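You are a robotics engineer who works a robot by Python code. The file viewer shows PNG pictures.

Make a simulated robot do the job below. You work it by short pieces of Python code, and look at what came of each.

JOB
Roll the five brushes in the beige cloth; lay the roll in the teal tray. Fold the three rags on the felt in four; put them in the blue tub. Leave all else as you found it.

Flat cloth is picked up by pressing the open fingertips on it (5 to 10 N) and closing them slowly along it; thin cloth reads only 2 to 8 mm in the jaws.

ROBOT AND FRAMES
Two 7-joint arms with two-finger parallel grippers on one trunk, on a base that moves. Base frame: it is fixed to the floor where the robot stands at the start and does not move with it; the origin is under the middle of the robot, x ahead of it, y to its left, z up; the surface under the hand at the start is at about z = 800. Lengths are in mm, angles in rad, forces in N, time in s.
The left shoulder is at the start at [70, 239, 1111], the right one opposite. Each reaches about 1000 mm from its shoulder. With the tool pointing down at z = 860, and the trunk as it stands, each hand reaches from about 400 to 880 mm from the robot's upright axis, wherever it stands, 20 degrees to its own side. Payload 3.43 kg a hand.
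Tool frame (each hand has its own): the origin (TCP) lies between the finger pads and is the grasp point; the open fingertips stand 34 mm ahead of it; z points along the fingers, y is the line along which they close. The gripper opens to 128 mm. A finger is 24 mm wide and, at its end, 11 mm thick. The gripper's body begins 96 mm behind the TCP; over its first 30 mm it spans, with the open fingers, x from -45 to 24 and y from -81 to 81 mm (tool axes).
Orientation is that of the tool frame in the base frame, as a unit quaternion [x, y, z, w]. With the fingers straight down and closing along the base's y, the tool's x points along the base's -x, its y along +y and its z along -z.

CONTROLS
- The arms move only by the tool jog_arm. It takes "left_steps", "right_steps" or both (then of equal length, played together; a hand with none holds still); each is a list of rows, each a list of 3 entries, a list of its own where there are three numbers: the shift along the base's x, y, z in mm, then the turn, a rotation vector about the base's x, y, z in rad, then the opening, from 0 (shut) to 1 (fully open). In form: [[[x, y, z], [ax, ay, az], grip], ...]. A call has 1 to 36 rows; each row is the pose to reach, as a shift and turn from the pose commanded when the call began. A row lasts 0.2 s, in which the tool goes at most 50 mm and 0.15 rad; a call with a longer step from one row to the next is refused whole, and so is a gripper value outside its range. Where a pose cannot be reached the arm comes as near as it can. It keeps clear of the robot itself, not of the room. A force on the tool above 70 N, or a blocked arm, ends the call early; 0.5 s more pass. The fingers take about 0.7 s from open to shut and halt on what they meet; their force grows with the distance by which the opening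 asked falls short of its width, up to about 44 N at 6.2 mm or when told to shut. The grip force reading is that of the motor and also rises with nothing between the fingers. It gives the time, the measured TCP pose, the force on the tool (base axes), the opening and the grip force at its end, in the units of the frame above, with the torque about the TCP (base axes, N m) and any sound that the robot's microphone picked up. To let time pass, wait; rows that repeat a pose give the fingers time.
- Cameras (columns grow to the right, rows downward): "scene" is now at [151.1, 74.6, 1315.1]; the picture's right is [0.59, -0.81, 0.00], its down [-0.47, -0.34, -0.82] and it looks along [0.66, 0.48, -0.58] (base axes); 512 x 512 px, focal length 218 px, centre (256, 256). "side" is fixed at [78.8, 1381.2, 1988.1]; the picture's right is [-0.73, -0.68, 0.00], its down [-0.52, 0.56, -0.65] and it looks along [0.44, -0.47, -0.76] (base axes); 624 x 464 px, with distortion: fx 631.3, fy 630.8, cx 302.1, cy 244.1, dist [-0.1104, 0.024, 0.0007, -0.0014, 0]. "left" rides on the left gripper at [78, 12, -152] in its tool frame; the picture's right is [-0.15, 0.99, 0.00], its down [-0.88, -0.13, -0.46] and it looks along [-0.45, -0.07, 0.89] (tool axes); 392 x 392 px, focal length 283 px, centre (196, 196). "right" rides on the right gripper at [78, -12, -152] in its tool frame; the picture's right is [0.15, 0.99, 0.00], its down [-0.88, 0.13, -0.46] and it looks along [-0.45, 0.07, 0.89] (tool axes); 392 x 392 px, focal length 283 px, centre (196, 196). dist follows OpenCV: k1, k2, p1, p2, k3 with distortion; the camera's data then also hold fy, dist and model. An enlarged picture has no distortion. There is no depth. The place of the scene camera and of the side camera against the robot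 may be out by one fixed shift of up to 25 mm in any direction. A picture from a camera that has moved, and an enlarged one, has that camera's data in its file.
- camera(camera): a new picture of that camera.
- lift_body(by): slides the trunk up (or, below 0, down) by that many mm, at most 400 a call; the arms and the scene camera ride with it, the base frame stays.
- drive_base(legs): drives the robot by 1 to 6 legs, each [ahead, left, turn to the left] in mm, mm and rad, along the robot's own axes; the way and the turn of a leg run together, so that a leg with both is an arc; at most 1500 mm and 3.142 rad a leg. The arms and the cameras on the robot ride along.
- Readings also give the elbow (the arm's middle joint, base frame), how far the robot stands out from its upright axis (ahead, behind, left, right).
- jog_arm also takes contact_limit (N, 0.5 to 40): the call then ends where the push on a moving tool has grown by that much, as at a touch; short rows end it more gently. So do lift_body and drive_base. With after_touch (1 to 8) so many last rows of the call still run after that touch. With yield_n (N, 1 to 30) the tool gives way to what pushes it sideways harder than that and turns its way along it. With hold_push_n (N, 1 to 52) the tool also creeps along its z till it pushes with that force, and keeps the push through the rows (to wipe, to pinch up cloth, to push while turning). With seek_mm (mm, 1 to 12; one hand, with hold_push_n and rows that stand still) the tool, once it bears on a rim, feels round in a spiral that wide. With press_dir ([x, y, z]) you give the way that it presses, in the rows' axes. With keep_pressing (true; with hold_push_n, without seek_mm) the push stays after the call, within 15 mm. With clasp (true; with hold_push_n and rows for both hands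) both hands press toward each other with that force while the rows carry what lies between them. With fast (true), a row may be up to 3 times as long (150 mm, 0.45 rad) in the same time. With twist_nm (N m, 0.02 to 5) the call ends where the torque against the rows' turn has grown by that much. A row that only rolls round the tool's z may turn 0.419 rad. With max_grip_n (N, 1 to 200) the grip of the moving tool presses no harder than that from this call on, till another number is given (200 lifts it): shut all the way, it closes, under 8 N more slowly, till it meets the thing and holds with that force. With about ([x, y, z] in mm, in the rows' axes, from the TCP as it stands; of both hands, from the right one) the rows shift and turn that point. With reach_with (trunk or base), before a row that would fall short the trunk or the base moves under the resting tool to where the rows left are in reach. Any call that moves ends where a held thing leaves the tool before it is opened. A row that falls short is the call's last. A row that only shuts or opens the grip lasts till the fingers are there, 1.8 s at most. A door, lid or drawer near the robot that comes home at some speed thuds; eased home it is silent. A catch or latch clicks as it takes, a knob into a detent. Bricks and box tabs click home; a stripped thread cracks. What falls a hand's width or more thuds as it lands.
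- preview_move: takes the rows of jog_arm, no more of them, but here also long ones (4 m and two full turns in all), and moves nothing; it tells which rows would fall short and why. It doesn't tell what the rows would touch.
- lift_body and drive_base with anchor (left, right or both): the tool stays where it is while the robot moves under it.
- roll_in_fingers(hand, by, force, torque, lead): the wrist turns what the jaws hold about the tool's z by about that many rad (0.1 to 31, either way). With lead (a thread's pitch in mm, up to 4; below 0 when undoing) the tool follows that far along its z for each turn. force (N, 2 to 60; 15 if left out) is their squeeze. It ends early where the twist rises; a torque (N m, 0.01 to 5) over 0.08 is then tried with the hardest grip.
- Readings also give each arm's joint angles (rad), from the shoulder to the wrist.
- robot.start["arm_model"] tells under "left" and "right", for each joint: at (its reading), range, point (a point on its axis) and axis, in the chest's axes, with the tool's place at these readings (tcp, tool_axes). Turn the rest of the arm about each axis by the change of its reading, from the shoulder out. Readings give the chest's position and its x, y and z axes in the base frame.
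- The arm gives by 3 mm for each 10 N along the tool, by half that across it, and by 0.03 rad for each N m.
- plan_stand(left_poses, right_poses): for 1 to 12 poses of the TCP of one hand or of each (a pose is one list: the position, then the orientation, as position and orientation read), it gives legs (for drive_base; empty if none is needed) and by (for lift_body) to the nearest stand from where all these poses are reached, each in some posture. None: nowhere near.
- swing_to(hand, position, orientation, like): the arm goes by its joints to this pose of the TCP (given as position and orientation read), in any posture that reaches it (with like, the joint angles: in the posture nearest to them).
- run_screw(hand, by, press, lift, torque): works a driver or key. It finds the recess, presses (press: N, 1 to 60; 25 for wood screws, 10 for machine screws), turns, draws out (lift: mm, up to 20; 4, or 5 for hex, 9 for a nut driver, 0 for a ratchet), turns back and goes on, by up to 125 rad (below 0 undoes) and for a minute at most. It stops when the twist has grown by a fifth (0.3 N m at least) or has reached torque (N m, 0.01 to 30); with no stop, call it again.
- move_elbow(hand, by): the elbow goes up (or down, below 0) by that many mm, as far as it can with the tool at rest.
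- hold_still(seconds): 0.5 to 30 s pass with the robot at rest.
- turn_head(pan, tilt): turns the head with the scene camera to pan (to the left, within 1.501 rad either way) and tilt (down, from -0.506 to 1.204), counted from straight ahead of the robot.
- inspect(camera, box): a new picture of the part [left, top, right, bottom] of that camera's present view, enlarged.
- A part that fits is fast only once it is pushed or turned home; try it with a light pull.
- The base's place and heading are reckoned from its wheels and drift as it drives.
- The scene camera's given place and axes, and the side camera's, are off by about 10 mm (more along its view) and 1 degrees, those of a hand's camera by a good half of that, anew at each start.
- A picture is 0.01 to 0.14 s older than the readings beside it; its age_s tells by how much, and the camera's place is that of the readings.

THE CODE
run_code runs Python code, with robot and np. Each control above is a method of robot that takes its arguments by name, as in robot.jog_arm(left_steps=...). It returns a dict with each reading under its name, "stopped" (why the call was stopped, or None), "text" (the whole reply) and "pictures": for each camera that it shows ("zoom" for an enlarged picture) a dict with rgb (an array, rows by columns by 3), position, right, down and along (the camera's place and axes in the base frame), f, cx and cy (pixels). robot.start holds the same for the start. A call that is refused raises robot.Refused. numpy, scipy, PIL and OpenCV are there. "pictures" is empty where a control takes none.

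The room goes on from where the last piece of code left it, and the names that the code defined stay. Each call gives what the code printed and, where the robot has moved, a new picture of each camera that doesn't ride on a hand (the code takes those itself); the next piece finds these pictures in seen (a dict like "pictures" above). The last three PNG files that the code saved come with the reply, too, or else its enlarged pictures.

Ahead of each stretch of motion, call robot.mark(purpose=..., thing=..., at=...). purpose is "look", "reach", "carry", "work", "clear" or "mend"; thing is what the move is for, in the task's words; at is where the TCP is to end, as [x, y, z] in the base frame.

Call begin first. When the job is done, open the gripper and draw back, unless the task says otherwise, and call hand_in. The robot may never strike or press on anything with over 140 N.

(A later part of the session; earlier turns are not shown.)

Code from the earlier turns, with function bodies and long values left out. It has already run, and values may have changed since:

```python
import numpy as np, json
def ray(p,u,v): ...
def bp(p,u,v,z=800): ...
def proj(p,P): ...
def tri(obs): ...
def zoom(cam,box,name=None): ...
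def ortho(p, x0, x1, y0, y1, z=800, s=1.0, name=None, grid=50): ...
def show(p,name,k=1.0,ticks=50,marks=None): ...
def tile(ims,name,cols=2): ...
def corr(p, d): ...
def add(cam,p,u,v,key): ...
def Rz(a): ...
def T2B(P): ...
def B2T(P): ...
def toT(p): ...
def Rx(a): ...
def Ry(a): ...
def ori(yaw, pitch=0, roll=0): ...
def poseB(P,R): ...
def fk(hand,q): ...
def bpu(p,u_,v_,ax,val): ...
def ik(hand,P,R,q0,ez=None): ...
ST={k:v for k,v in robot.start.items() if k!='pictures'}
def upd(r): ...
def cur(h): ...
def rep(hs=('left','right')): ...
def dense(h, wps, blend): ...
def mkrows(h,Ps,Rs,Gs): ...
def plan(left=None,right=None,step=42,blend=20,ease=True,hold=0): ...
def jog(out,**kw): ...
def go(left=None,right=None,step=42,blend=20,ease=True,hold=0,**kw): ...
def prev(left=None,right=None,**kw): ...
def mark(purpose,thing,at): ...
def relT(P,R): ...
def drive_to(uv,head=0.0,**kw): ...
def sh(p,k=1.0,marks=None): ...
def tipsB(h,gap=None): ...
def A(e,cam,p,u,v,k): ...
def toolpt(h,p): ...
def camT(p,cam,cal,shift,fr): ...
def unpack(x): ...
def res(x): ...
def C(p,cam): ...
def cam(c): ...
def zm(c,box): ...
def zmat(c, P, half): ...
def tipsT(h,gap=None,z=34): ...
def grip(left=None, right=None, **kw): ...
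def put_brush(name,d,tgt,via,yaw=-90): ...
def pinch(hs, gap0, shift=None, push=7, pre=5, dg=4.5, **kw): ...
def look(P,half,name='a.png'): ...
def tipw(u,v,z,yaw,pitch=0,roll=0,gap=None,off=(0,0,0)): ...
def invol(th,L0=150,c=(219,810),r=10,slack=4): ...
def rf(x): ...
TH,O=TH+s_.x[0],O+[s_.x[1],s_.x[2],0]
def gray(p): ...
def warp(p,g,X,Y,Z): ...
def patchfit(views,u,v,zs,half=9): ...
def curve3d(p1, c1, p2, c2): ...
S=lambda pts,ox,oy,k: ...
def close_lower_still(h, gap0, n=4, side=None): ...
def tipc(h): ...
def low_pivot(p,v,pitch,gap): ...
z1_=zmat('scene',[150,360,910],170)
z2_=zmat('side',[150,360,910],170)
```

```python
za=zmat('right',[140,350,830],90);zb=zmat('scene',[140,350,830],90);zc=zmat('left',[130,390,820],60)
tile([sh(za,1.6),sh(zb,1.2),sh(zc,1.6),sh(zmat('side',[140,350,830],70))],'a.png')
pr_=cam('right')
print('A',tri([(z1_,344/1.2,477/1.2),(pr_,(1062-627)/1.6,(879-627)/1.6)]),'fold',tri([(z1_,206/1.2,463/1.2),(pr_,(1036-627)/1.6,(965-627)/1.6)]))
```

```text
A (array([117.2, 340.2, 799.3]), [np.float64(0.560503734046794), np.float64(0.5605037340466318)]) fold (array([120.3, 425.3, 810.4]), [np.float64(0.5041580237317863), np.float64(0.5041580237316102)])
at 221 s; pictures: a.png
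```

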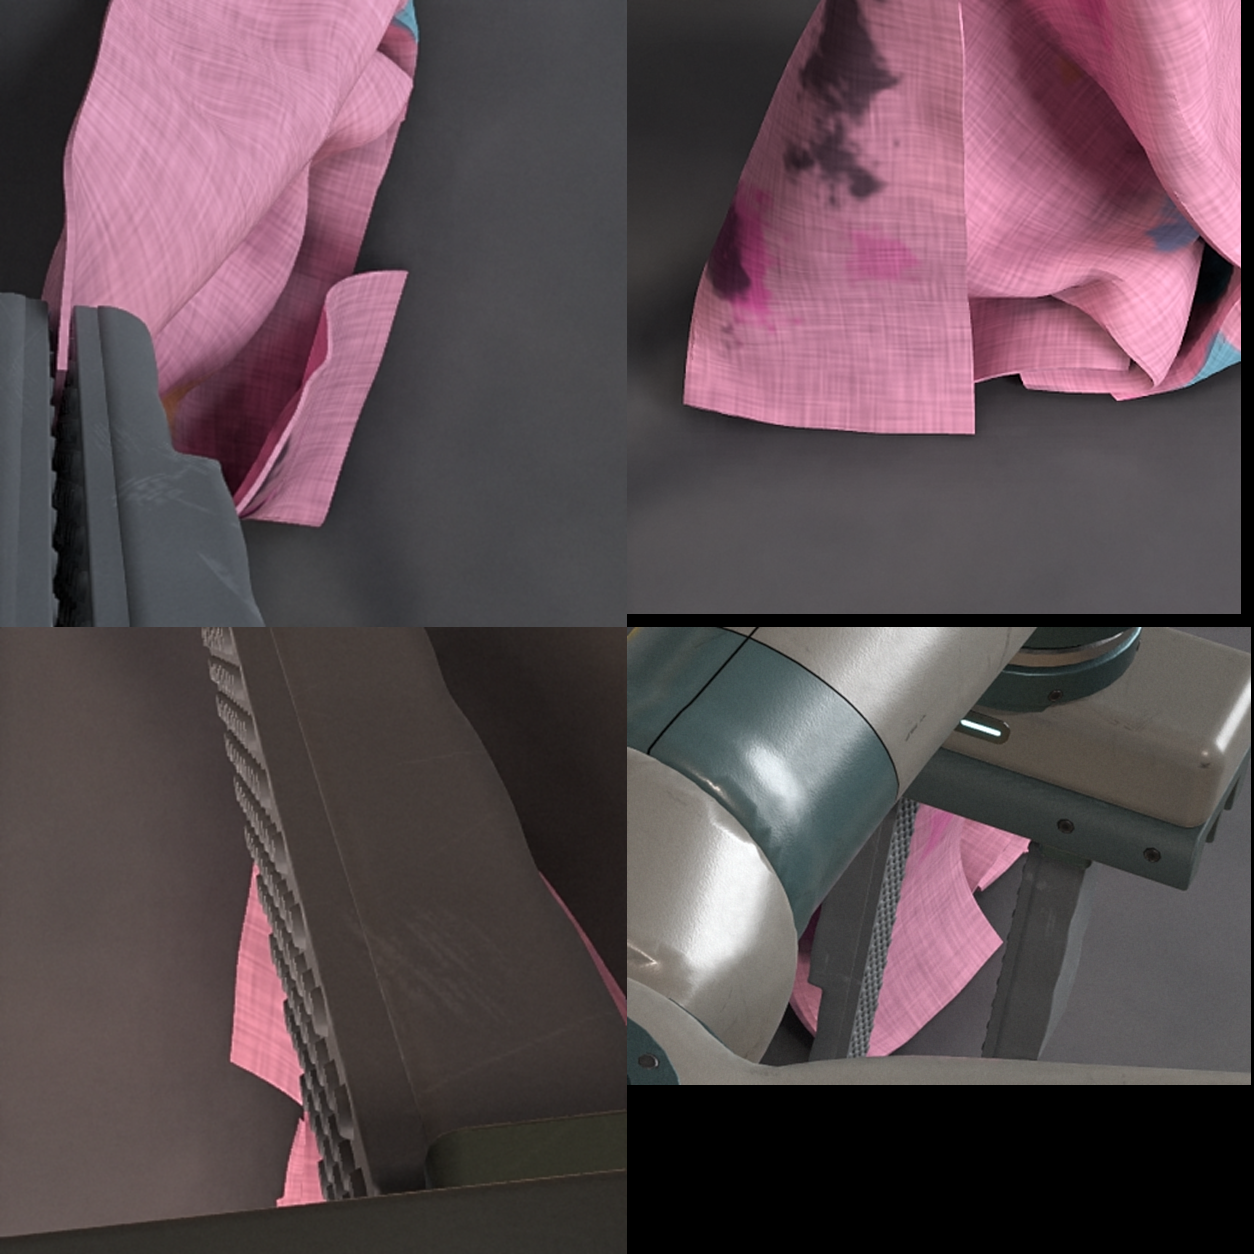

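```python
mark('reach','pink rag',[120,365,840])
Lw=[tipw(95,440,885,-45,-10,gap=38),tipw(112,368,845,0,-12,gap=38)];Rw=[tipw(225,265,985,90,-22)]
prev(left=Lw,right=Rw)
go(left=Lw,right=Rw,step=36);rep()
za=zmat('left',[140,360,810],75);zb=zmat('scene',[150,350,820],100);zc=zmat('right',[140,350,810],90);zd=zmat('side',[140,350,820],90)
tile([sh(za,1.6),sh(zb,1.2),sh(zc,1.6),sh(zd)],'a.png')
```

```text
13 rows: every row is in reach
left P [104.2 367.3 878.6] x [-0.98, 0.01, -0.21] z [0.21, 0.0, -0.98] gap 39.1 gf 0.0 F [ 0.5 -0.1  0.6] elb [ 105.4  700.6 1108. ] q [1.57, 0.33, -1.56, 2.17, 1.37, -1.64, 1.82]
right P [ 212.7  264.2 1015.9] x [-0.0, -1.0, 0.0] z [0.38, -0.0, -0.93] gap 1.9 gf 16.5 F [-1.2 -0.   0.4] elb [  -2.7  -14.3 1386. ] q [2.36, 0.36, -2.22, 2.02, 1.74, -0.98, -0.08]
stopped: None | clock 225.4 | chest z 1107.3
at 225 s; pictures: scene, side, a.png
```

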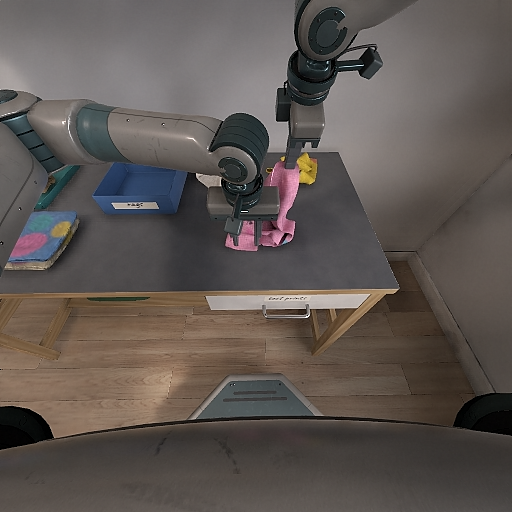

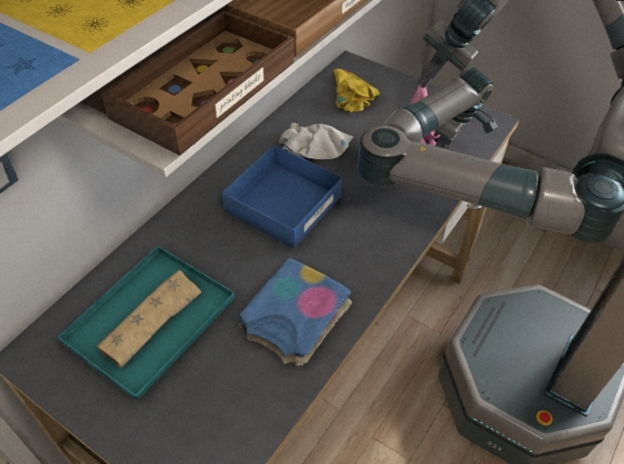

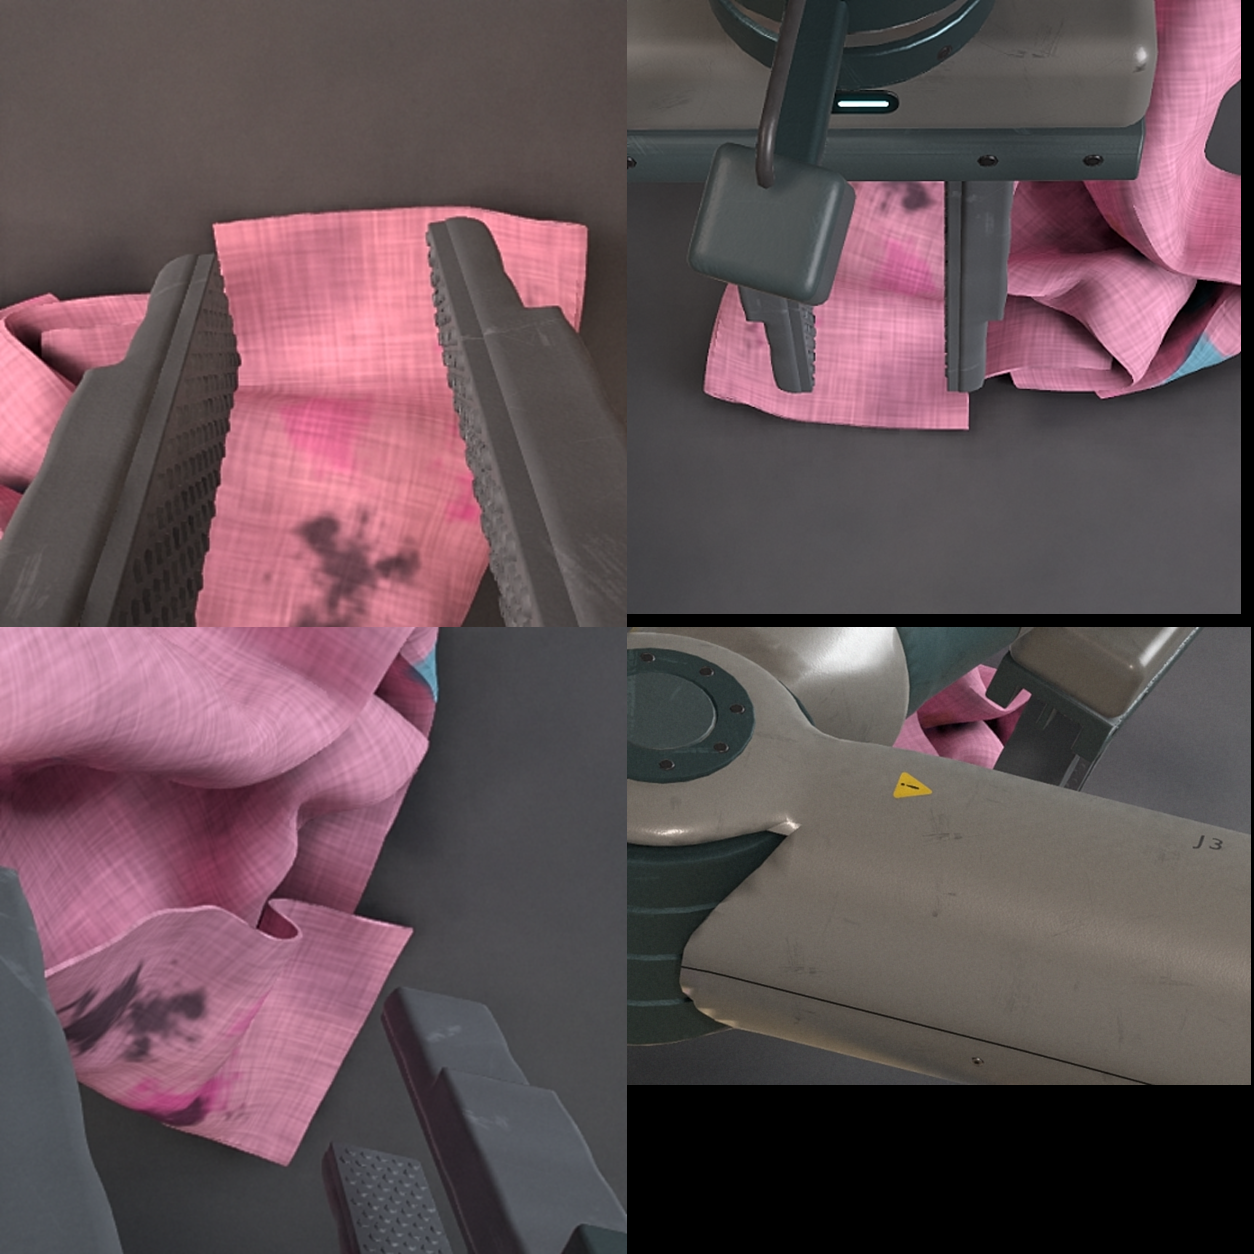

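```python
mark('work','pink rag',tipw(134,370,804,0,-10)[0])
go(left=[tipw(128,370.5,825,0,-10,gap=38),tipw(133.5,370.5,806,0,-10)],step=14,blend=3)
p0=zmat('left',[135,368,805],55)
pinch(['left'],38,press_dir=[0,0,-1]);rep(['left'])
tile([sh(p0,1.6),sh(zmat('left',[135,368,805],55),1.6),sh(zmat('right',[140,360,810],60),1.6),sh(zmat('scene',[150,350,820],100),1.2)],'a.png')
```

```text
left P [127.6 369.7 837.2] x [-0.99, -0.01, -0.17] z [0.17, -0.0, -0.99] gap 2.3 gf 44.0 F [ 0.6 -0.9  7.2] elb [ 102.5  708.1 1083. ] q [1.51, 0.35, -1.61, 2.08, 1.32, -1.57, 1.74]
stopped: None | clock 232.3 | chest z 1108.7
at 232 s; pictures: scene, side, a.png
```

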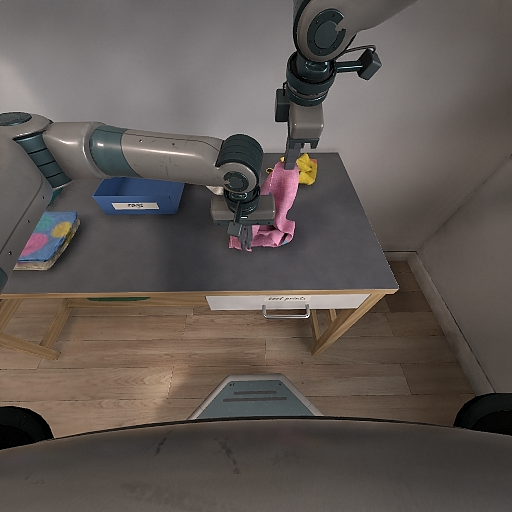

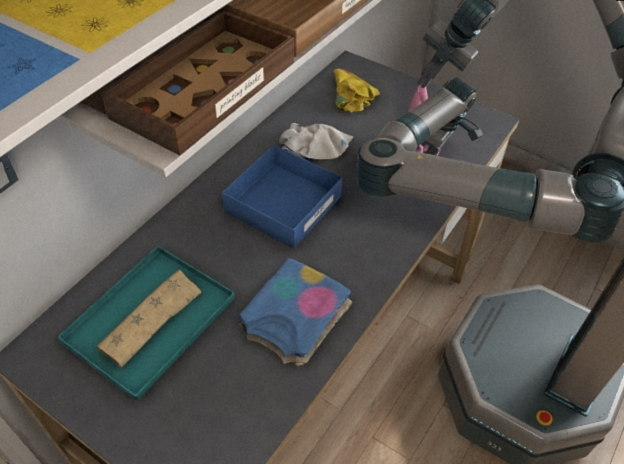

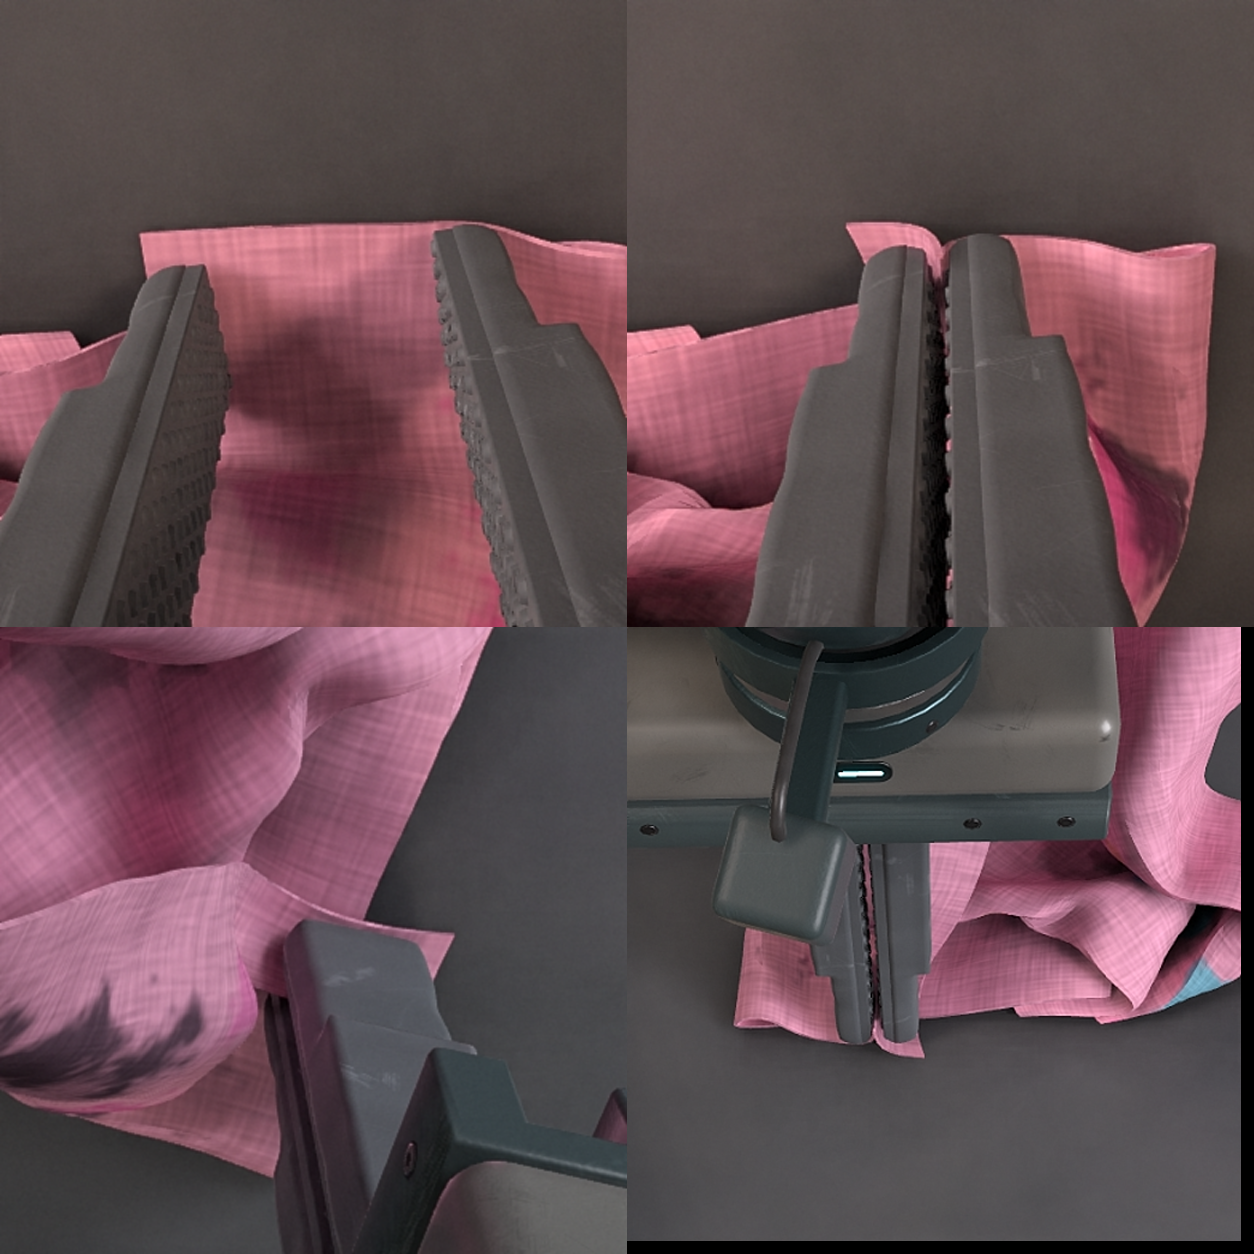

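```python
Lw=[tipw(131,385,860,-15,-8),tipw(125,440,1000,-60,-3),tipw(120,455,1110,-90,0)];Rw=[tipw(205,260,1000,90,-20),tipw(150,240,1060,90,-8),tipw(120,232,1110,90,0)]
prev(left=Lw,right=Rw,step=34)
mark('work','pink rag',Lw[-1][0])
go(left=Lw,right=Rw,step=34,hold=2);rep()
za=zmat('scene',[120,343,1010],200);zb=zmat('side',[120,343,960],220)
tile([sh(za,1.2),sh(zb),sh(cam('left'),1.6),sh(cam('right'),1.6)],'a.png')
```

```text
17 rows: every row is in reach
left P [ 120.8  455.6 1141.9] x [0.0, 1.0, -0.0] z [0.0, -0.0, -1.0] gap 2.3 gf 43.6 F [-0.   1.  -0.3] elb [  33.9  772.  1292. ] q [2.05, 0.51, -1.45, 1.84, 2.07, -1.78, -0.17]
right P [ 120.5  231.9 1144.5] x [0.0, -1.0, -0.0] z [0.0, 0.0, -1.0] gap 1.9 gf 16.4 F [ 0.3  0.4 -0.2] elb [ -50.2  -63.4 1409. ] q [2.48, 0.49, -2.03, 1.86, 2.33, -1.42, -0.44]
stopped: None | clock 236.4 | chest z 1109.1
at 236 s; pictures: scene, side, a.png
```

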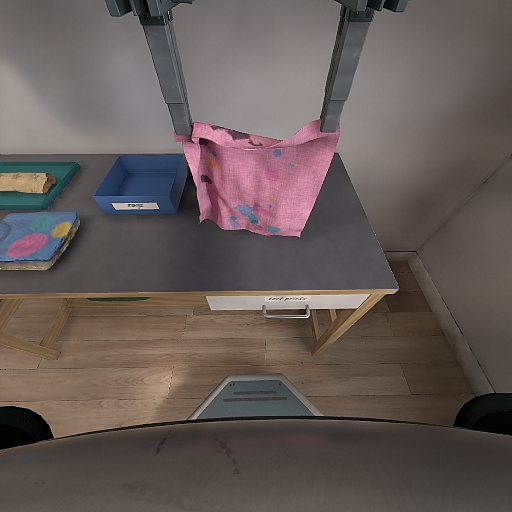

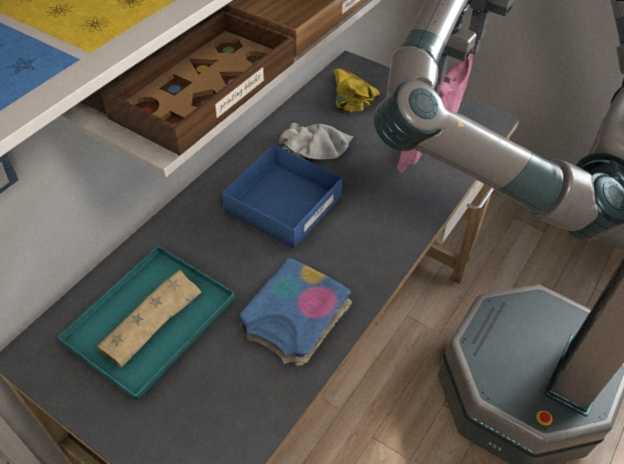

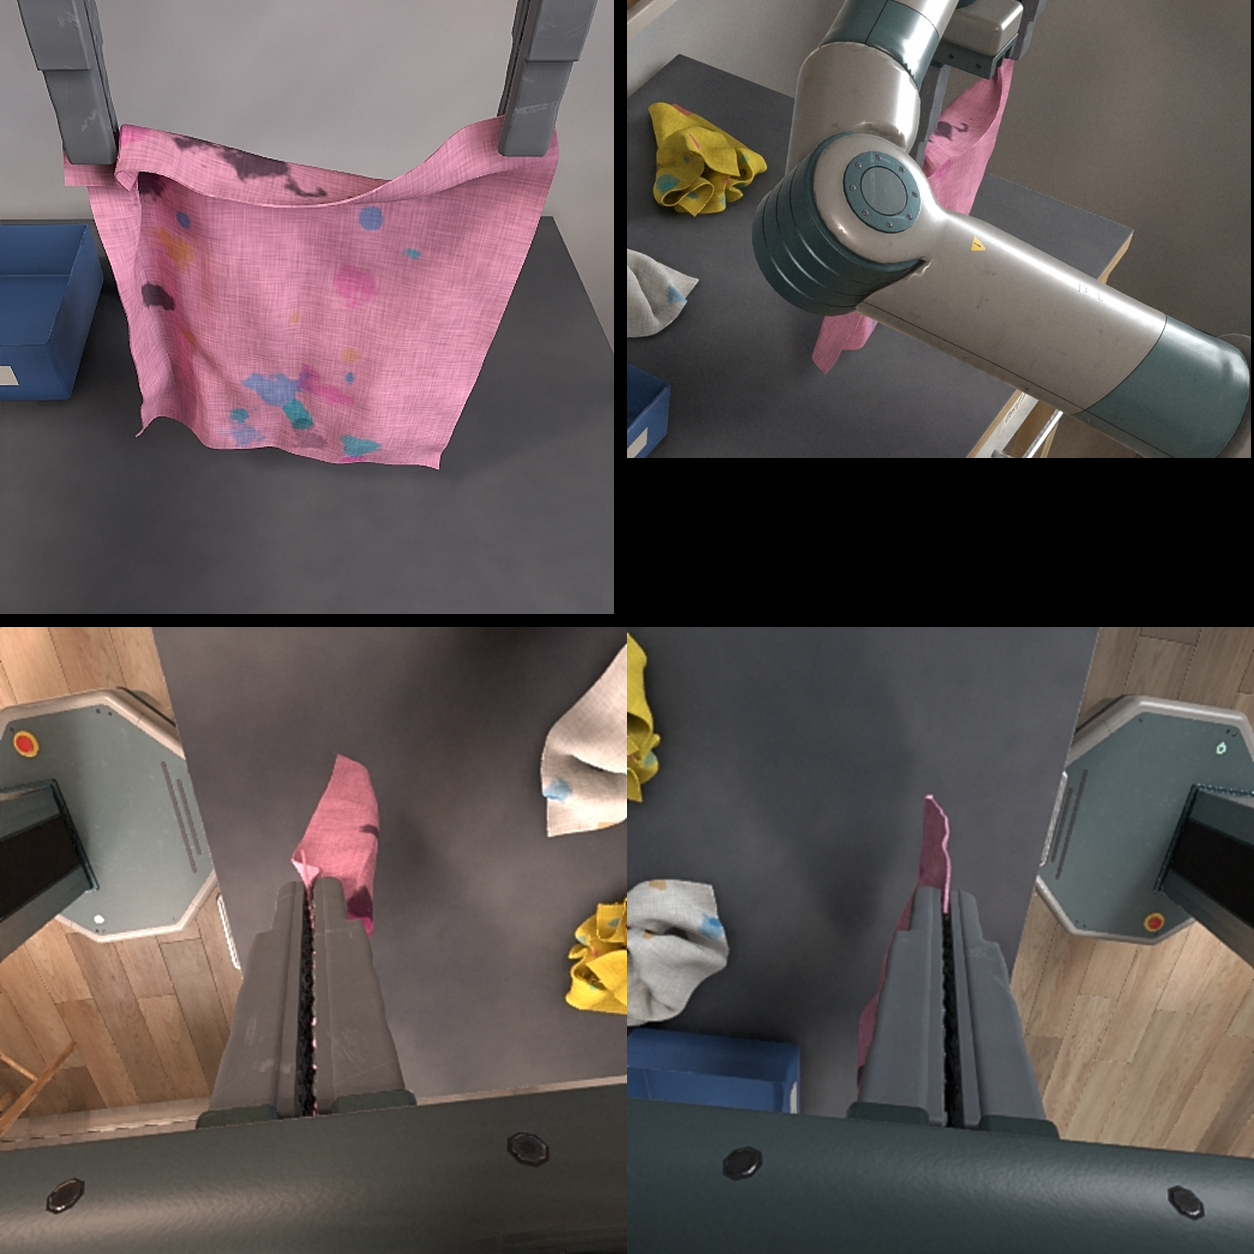

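```python
pl_=cam('left');pr_=cam('right')
print('bottom left',tri([(za,136/1.2,436/1.2),(pl_,337/1.6,(755-627)/1.6),(zb,823-627,374)]))
print('bottom right',tri([(za,439/1.2,469/1.2),(pr_,(930-627)/1.6,(796-627)/1.6)]))
for x,y in [(65,186),(557,118),(300,205),(390,180),(230,448),(330,462)]: print(bpu(za,x/1.2,y/1.2,0,120))
```

```text
bottom left (array([148.2, 489.9, 867.4]), [np.float64(1.7159250319447477), np.float64(1.9013388490544783), np.float64(2.344613958625724)])
bottom right (array([130. , 229.4, 840.2]), [np.float64(1.3188857805660918), np.float64(1.3188857805660912)])
[ 120.   476.7 1090.3]
[ 120.   215.8 1123. ]
[ 120.   347.8 1078.8]
[ 120.   298.2 1092.4]
[120.  406.1 879.5]
[120.  324.4 861.2]
at 239 s; pictures: none, as the robot has not moved
```

```python
vl,vr=467,220
Lp=[(70,1062,0),(25,1048,0),(90,1028,-6),(160,997,-12),(233,930,-18),(280,868,-18)]
Rp=[(70,1091,0),(25,1077,0),(92,1057,-6),(164,1026,-12),(239,958,-18),(290,895,-18)]
Lw=[tipw(u,vl,z,-90,p_) for u,z,p_ in Lp];Rw=[tipw(u,vr,z,90,p_) for u,z,p_ in Rp]
prev(left=Lw,right=Rw,step=26)
mark('work','pink rag',Lw[-1][0])
go(left=Lw[:2],right=Rw[:2],step=26,hold=2);rep()
za=zmat('scene',[25,343,980],200)
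tile([sh(za,1.2),sh(zmat('side',[40,343,930],200)),sh(cam('left'),1.6),sh(cam('right'),1.6)],'a.png')
```

```text
18 rows: every row is in reach
left P [  24.7  467.1 1081.7] x [0.0, 1.0, 0.0] z [-0.0, 0.0, -1.0] gap 2.3 gf 43.6 F [0.8 0.6 0.2] elb [  21.8  803.3 1280. ] q [2.03, 0.59, -1.44, 2.21, 2.11, -1.64, 0.09]
right P [  25.   219.9 1110.6] x [0.0, -1.0, 0.0] z [-0.0, -0.0, -1.0] gap 1.9 gf 16.7 F [0.6 0.3 0.1] elb [ -86.2  -91.9 1418. ] q [2.56, 0.56, -2.03, 2.18, 2.35, -1.3, -0.26]
stopped: None | clock 240.5 | chest z 1109.0
at 241 s; pictures: scene, side, a.png
```

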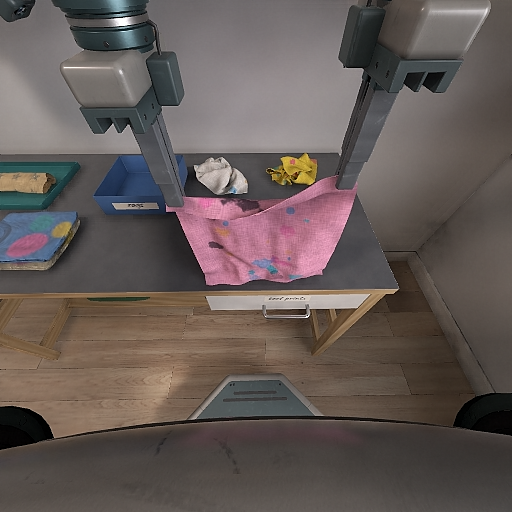

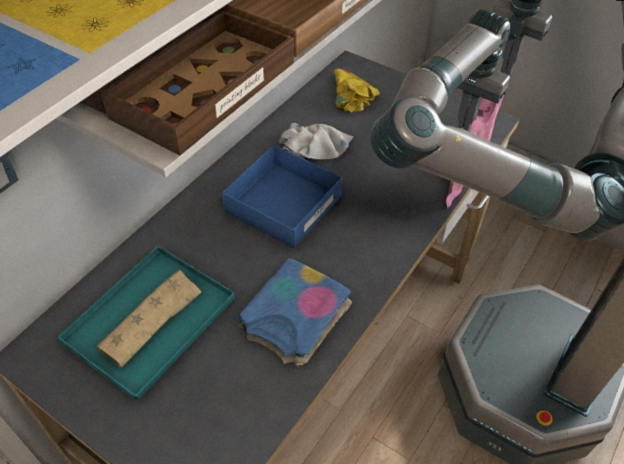

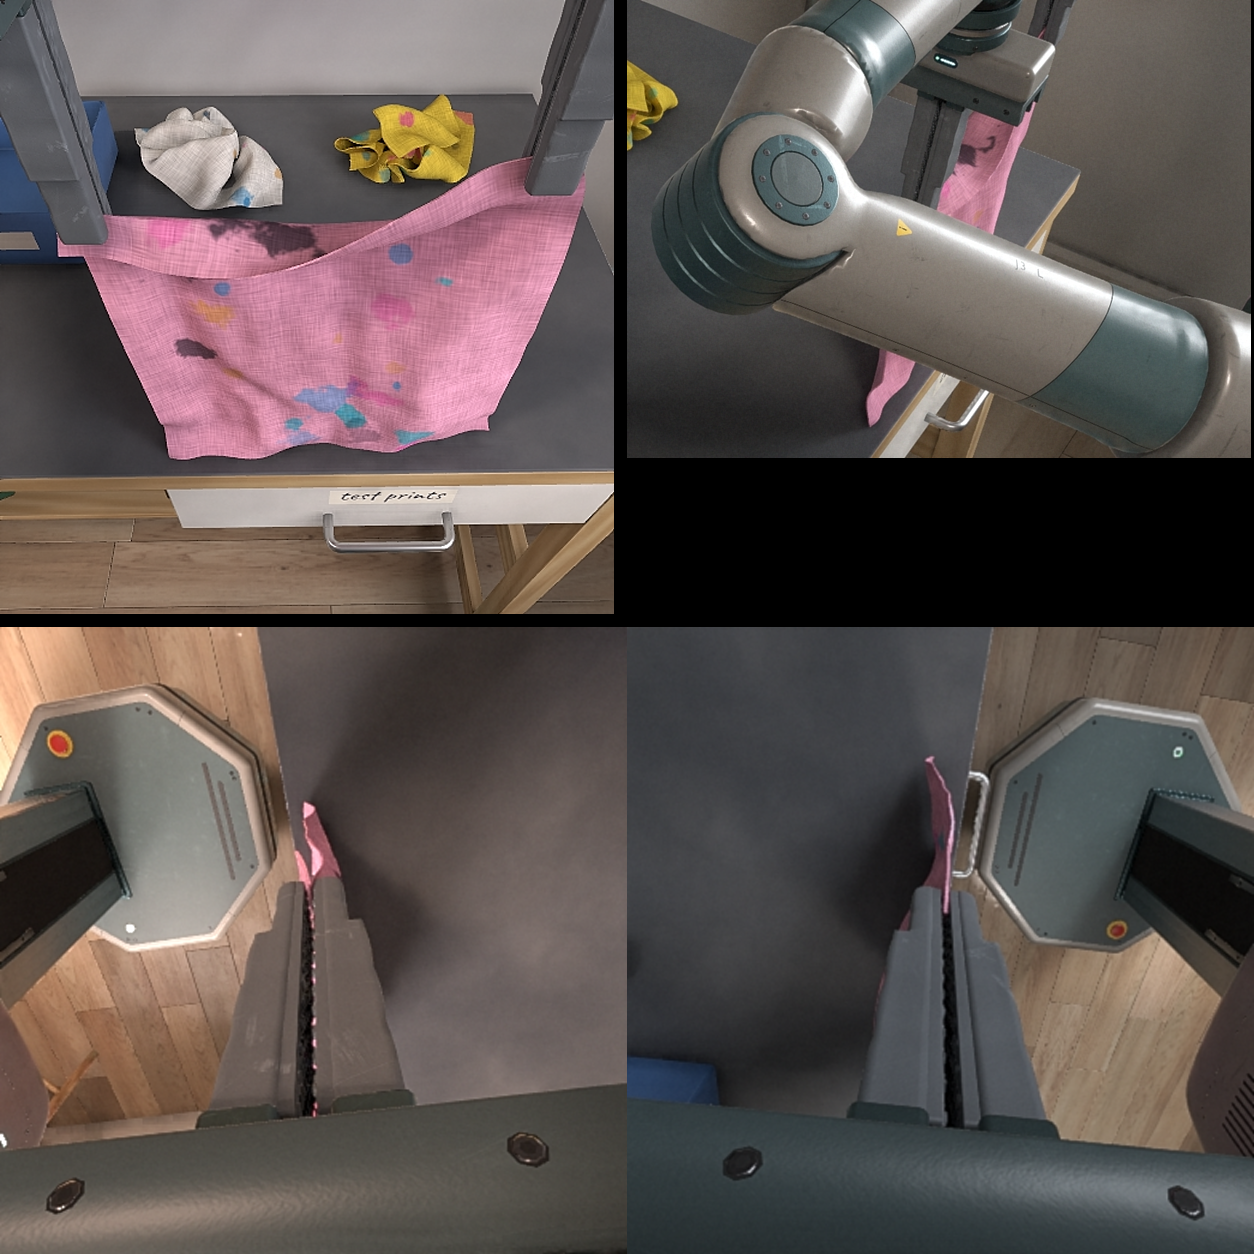

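```python
vl,vr=470,218
Lw=[tipw(u,vl,z,-90,p_) for u,z,p_ in Lp];Rw=[tipw(u,vr,z,90,p_) for u,z,p_ in Rp]
go(left=Lw[2:],right=Rw[2:],step=24);rep()
za=zmat('scene',[170,343,820],200)
tile([sh(za,1.2),ortho(za,20,320,170,520,801,1.8,None,20),sh(cam('left'),1.6),sh(cam('right'),1.6)],'a.png')
```

```text
left P [269.2 470.2 899.8] x [0.0, 1.0, -0.0] z [0.31, -0.0, -0.95] gap 2.3 gf 43.8 F [0.2 0.1 0.6] elb [  70.5  785.3 1151. ] q [1.69, 0.55, -1.69, 1.86, 1.35, -1.41, -0.23]
right P [279.  218.4 927.3] x [-0.0, -1.0, 0.0] z [0.31, -0.0, -0.95] gap 1.9 gf 15.8 F [-0.9 -0.2  0.1] elb [  49.6  -54.2 1285. ] q [2.08, 0.46, -2.17, 1.84, 1.61, -1.03, -0.24]
stopped: None | clock 245.1 | chest z 1108.0
at 245 s; pictures: scene, side, a.png
```

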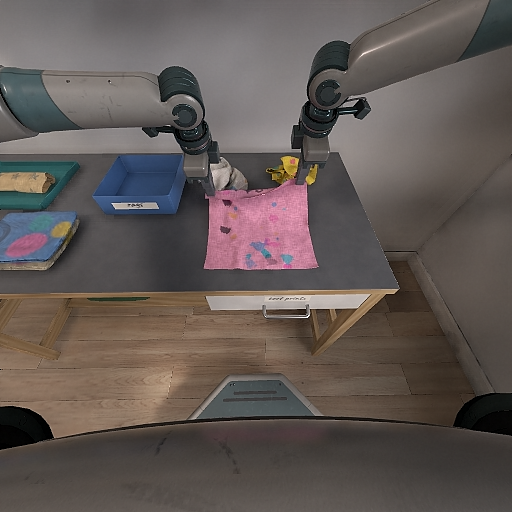

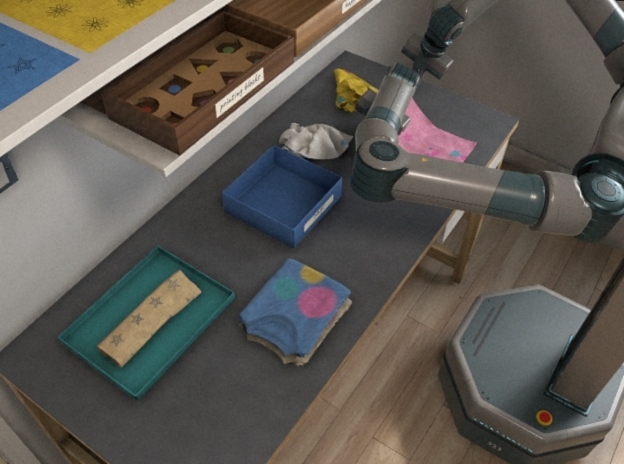

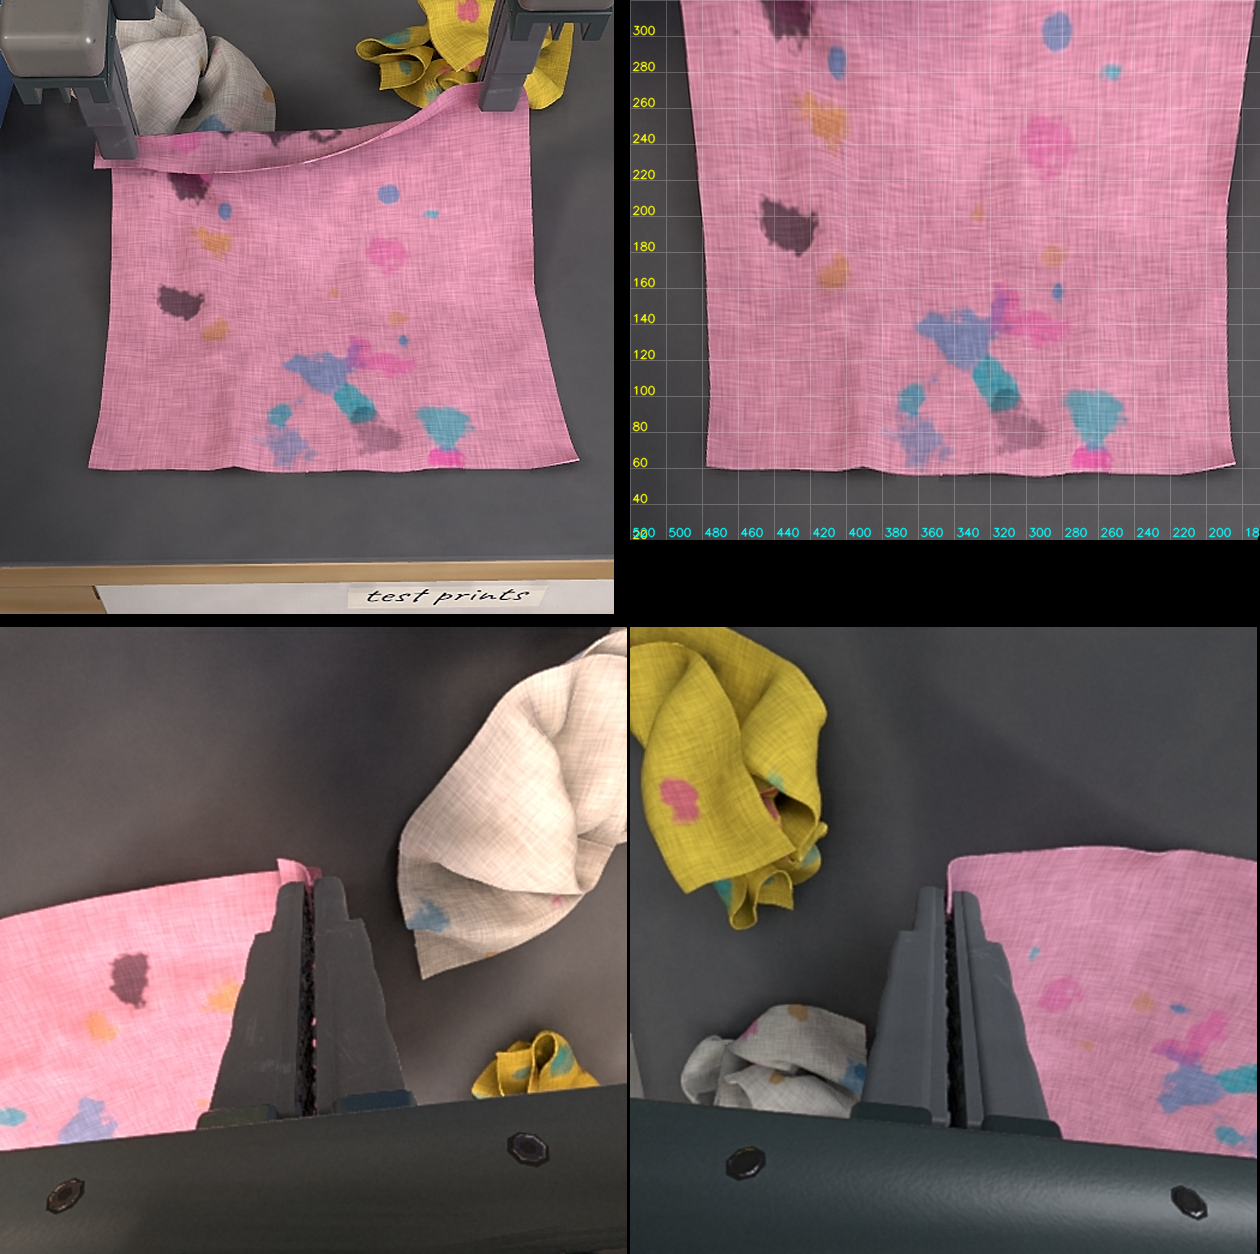

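```python
Lp=[(225,467,888,-14),(170,465,880,-9),(126,464,846,-4),(104,464,820,0)];Rp=[(228,211,915,-18),(160,207,905,-18),(103,205,862,-18),(76,205,824,-18)]
Lw=[tipw(u,v,z,-90,p_) for u,v,z,p_ in Lp];Rw=[tipw(u,v,z,90,p_) for u,v,z,p_ in Rp]
prev(left=Lw,right=Rw,step=22)
mark('work','pink rag',Lw[-1][0])
go(left=Lw,right=Rw,step=22,blend=12);rep()
za=zmat('scene',[130,333,810],190)
tile([sh(za,1.2),sh(zmat('side',[130,333,810],160)),sh(zmat('left',[110,450,810],90),1.6),sh(zmat('right',[100,220,810],90),1.6)],'a.png')
```

```text
13 rows: every row is in reach
left P [104.3 463.7 854.8] x [-0.0, 1.0, -0.01] z [0.0, -0.01, -1.0] gap 2.3 gf 44.0 F [ 0.5 -0.3  0.7] elb [  64.7  799.4 1129. ] q [1.64, 0.58, -1.7, 2.15, 1.56, -1.46, -0.0]
right P [ 65.8 205.1 857.1] x [-0.0, -1.0, -0.0] z [0.31, 0.0, -0.95] gap 1.9 gf 16.6 F [-0.2  1.1  0.8] elb [  49.8  -71.5 1269. ] q [2.05, 0.5, -2.24, 2.52, 1.15, -1.13, 0.51]
stopped: None | clock 248.4 | chest z 1108.3
at 248 s; pictures: scene, side, a.png
```

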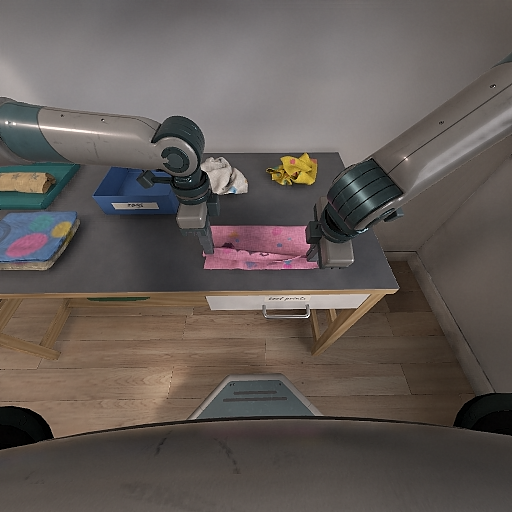

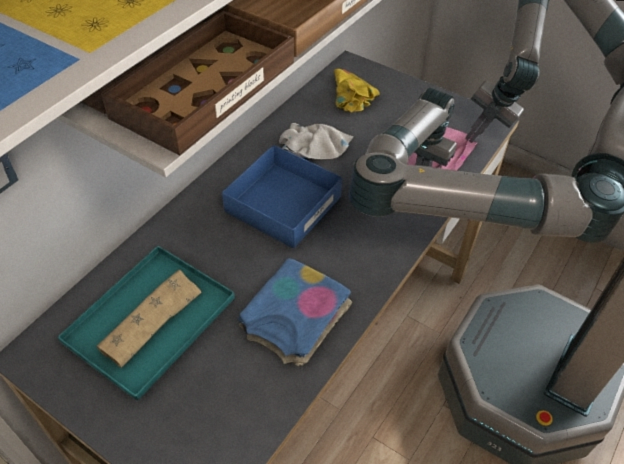

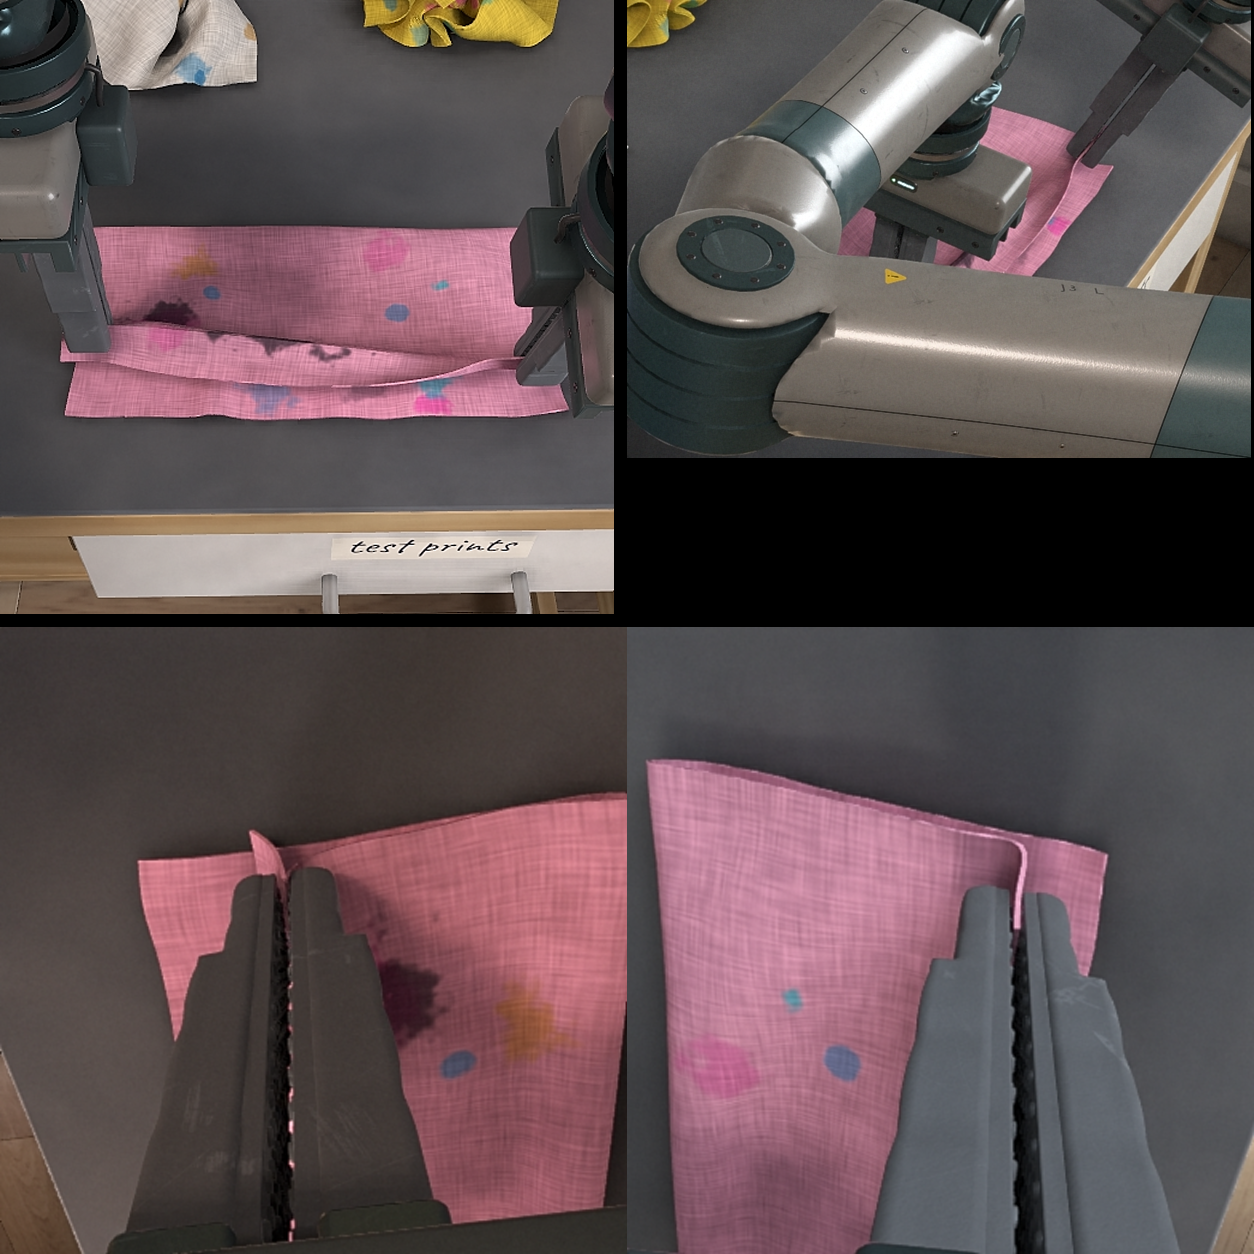

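```python
go(left=[tipw(108,464,806,-90,0)],right=[tipw(76,205,811,90,-17)],step=6,ease=False);rep()
def unpinch(h,shift,gap=40,push=3.5,n=7):
    s=Rz(TH)@np.array(shift,float);rows=[[[0,0,0],[0,0,0],0.0]]*3
    rows+=[[[float(x) for x in s*i/n],[0,0,0],float(2+(gap-2)*i/n)/128] for i in range(1,n+1)]
    rows+=[rows[-1]]
    return jog({h+'_steps':rows},hold_push_n=push,press_dir=[0,0,-1])
mark('clear','pink rag',[84,464,870])
unpinch('left',[-24,0,0]);rep(['left'])
p0=zmat('left',[90,455,805],70)
grip(right=[14])
go(left=[(cur('left')[0]+[0,0,45],)],right=[tipw(72,205,828,90,-12),tipw(85,200,870,90,0,gap=38)],step=20,blend=5);rep()
za=zmat('scene',[130,333,810],190)
tile([sh(za,1.2),sh(p0,1.6),sh(zmat('left',[110,430,810],100),1.6),sh(zmat('right',[110,240,810],100),1.6)],'a.png')
```

```text
left P [107.7 463.9 839.8] x [-0.0, 1.0, 0.0] z [0.0, 0.0, -1.0] gap 2.3 gf 44.3 F [-0.3 -1.3  0.3] elb [  66.3  797.1 1120. ] q [1.61, 0.57, -1.72, 2.14, 1.53, -1.45, -0.01]
right P [ 66.  204.6 843. ] x [-0.0, -1.0, -0.0] z [0.3, 0.0, -0.96] gap 1.9 gf 16.1 F [-0.8  1.3  0.7] elb [  56.3  -81.7 1241. ] q [1.97, 0.53, -2.2, 2.5, 1.13, -1.17, 0.47]
stopped: None | clock 249.4 | chest z 1109.3
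left P [ 84.4 463.8 837.1] x [0.0, 1.0, 0.01] z [0.01, 0.01, -1.0] gap 39.5 gf 0.0 F [2.4 0.2 2.8] elb [  66.5  798.1 1118. ] q [1.61, 0.58, -1.72, 2.21, 1.51, -1.46, 0.06]
stopped: None | clock 252.0 | chest z 1109.3
left P [ 83.6 464.  880.4] x [0.0, 1.0, 0.01] z [0.0, 0.01, -1.0] gap 39.9 gf 0.1 F [ 0.3  0.8 -0.5] elb [  63.7  799.6 1144. ] q [1.67, 0.58, -1.66, 2.22, 1.61, -1.5, 0.05]
right P [ 85.1 201.1 903.8] x [0.0, -1.0, 0.0] z [-0.0, -0.0, -1.0] gap 38.0 gf 0.1 F [-0.5  0.7 -0.7] elb [  25.8 -101.  1282. ] q [2.1, 0.58, -2.13, 2.25, 1.78, -1.12, -0.08]
stopped: None | clock 254.4 | chest z 1109.0
at 254 s; pictures: scene, side, a.png
```

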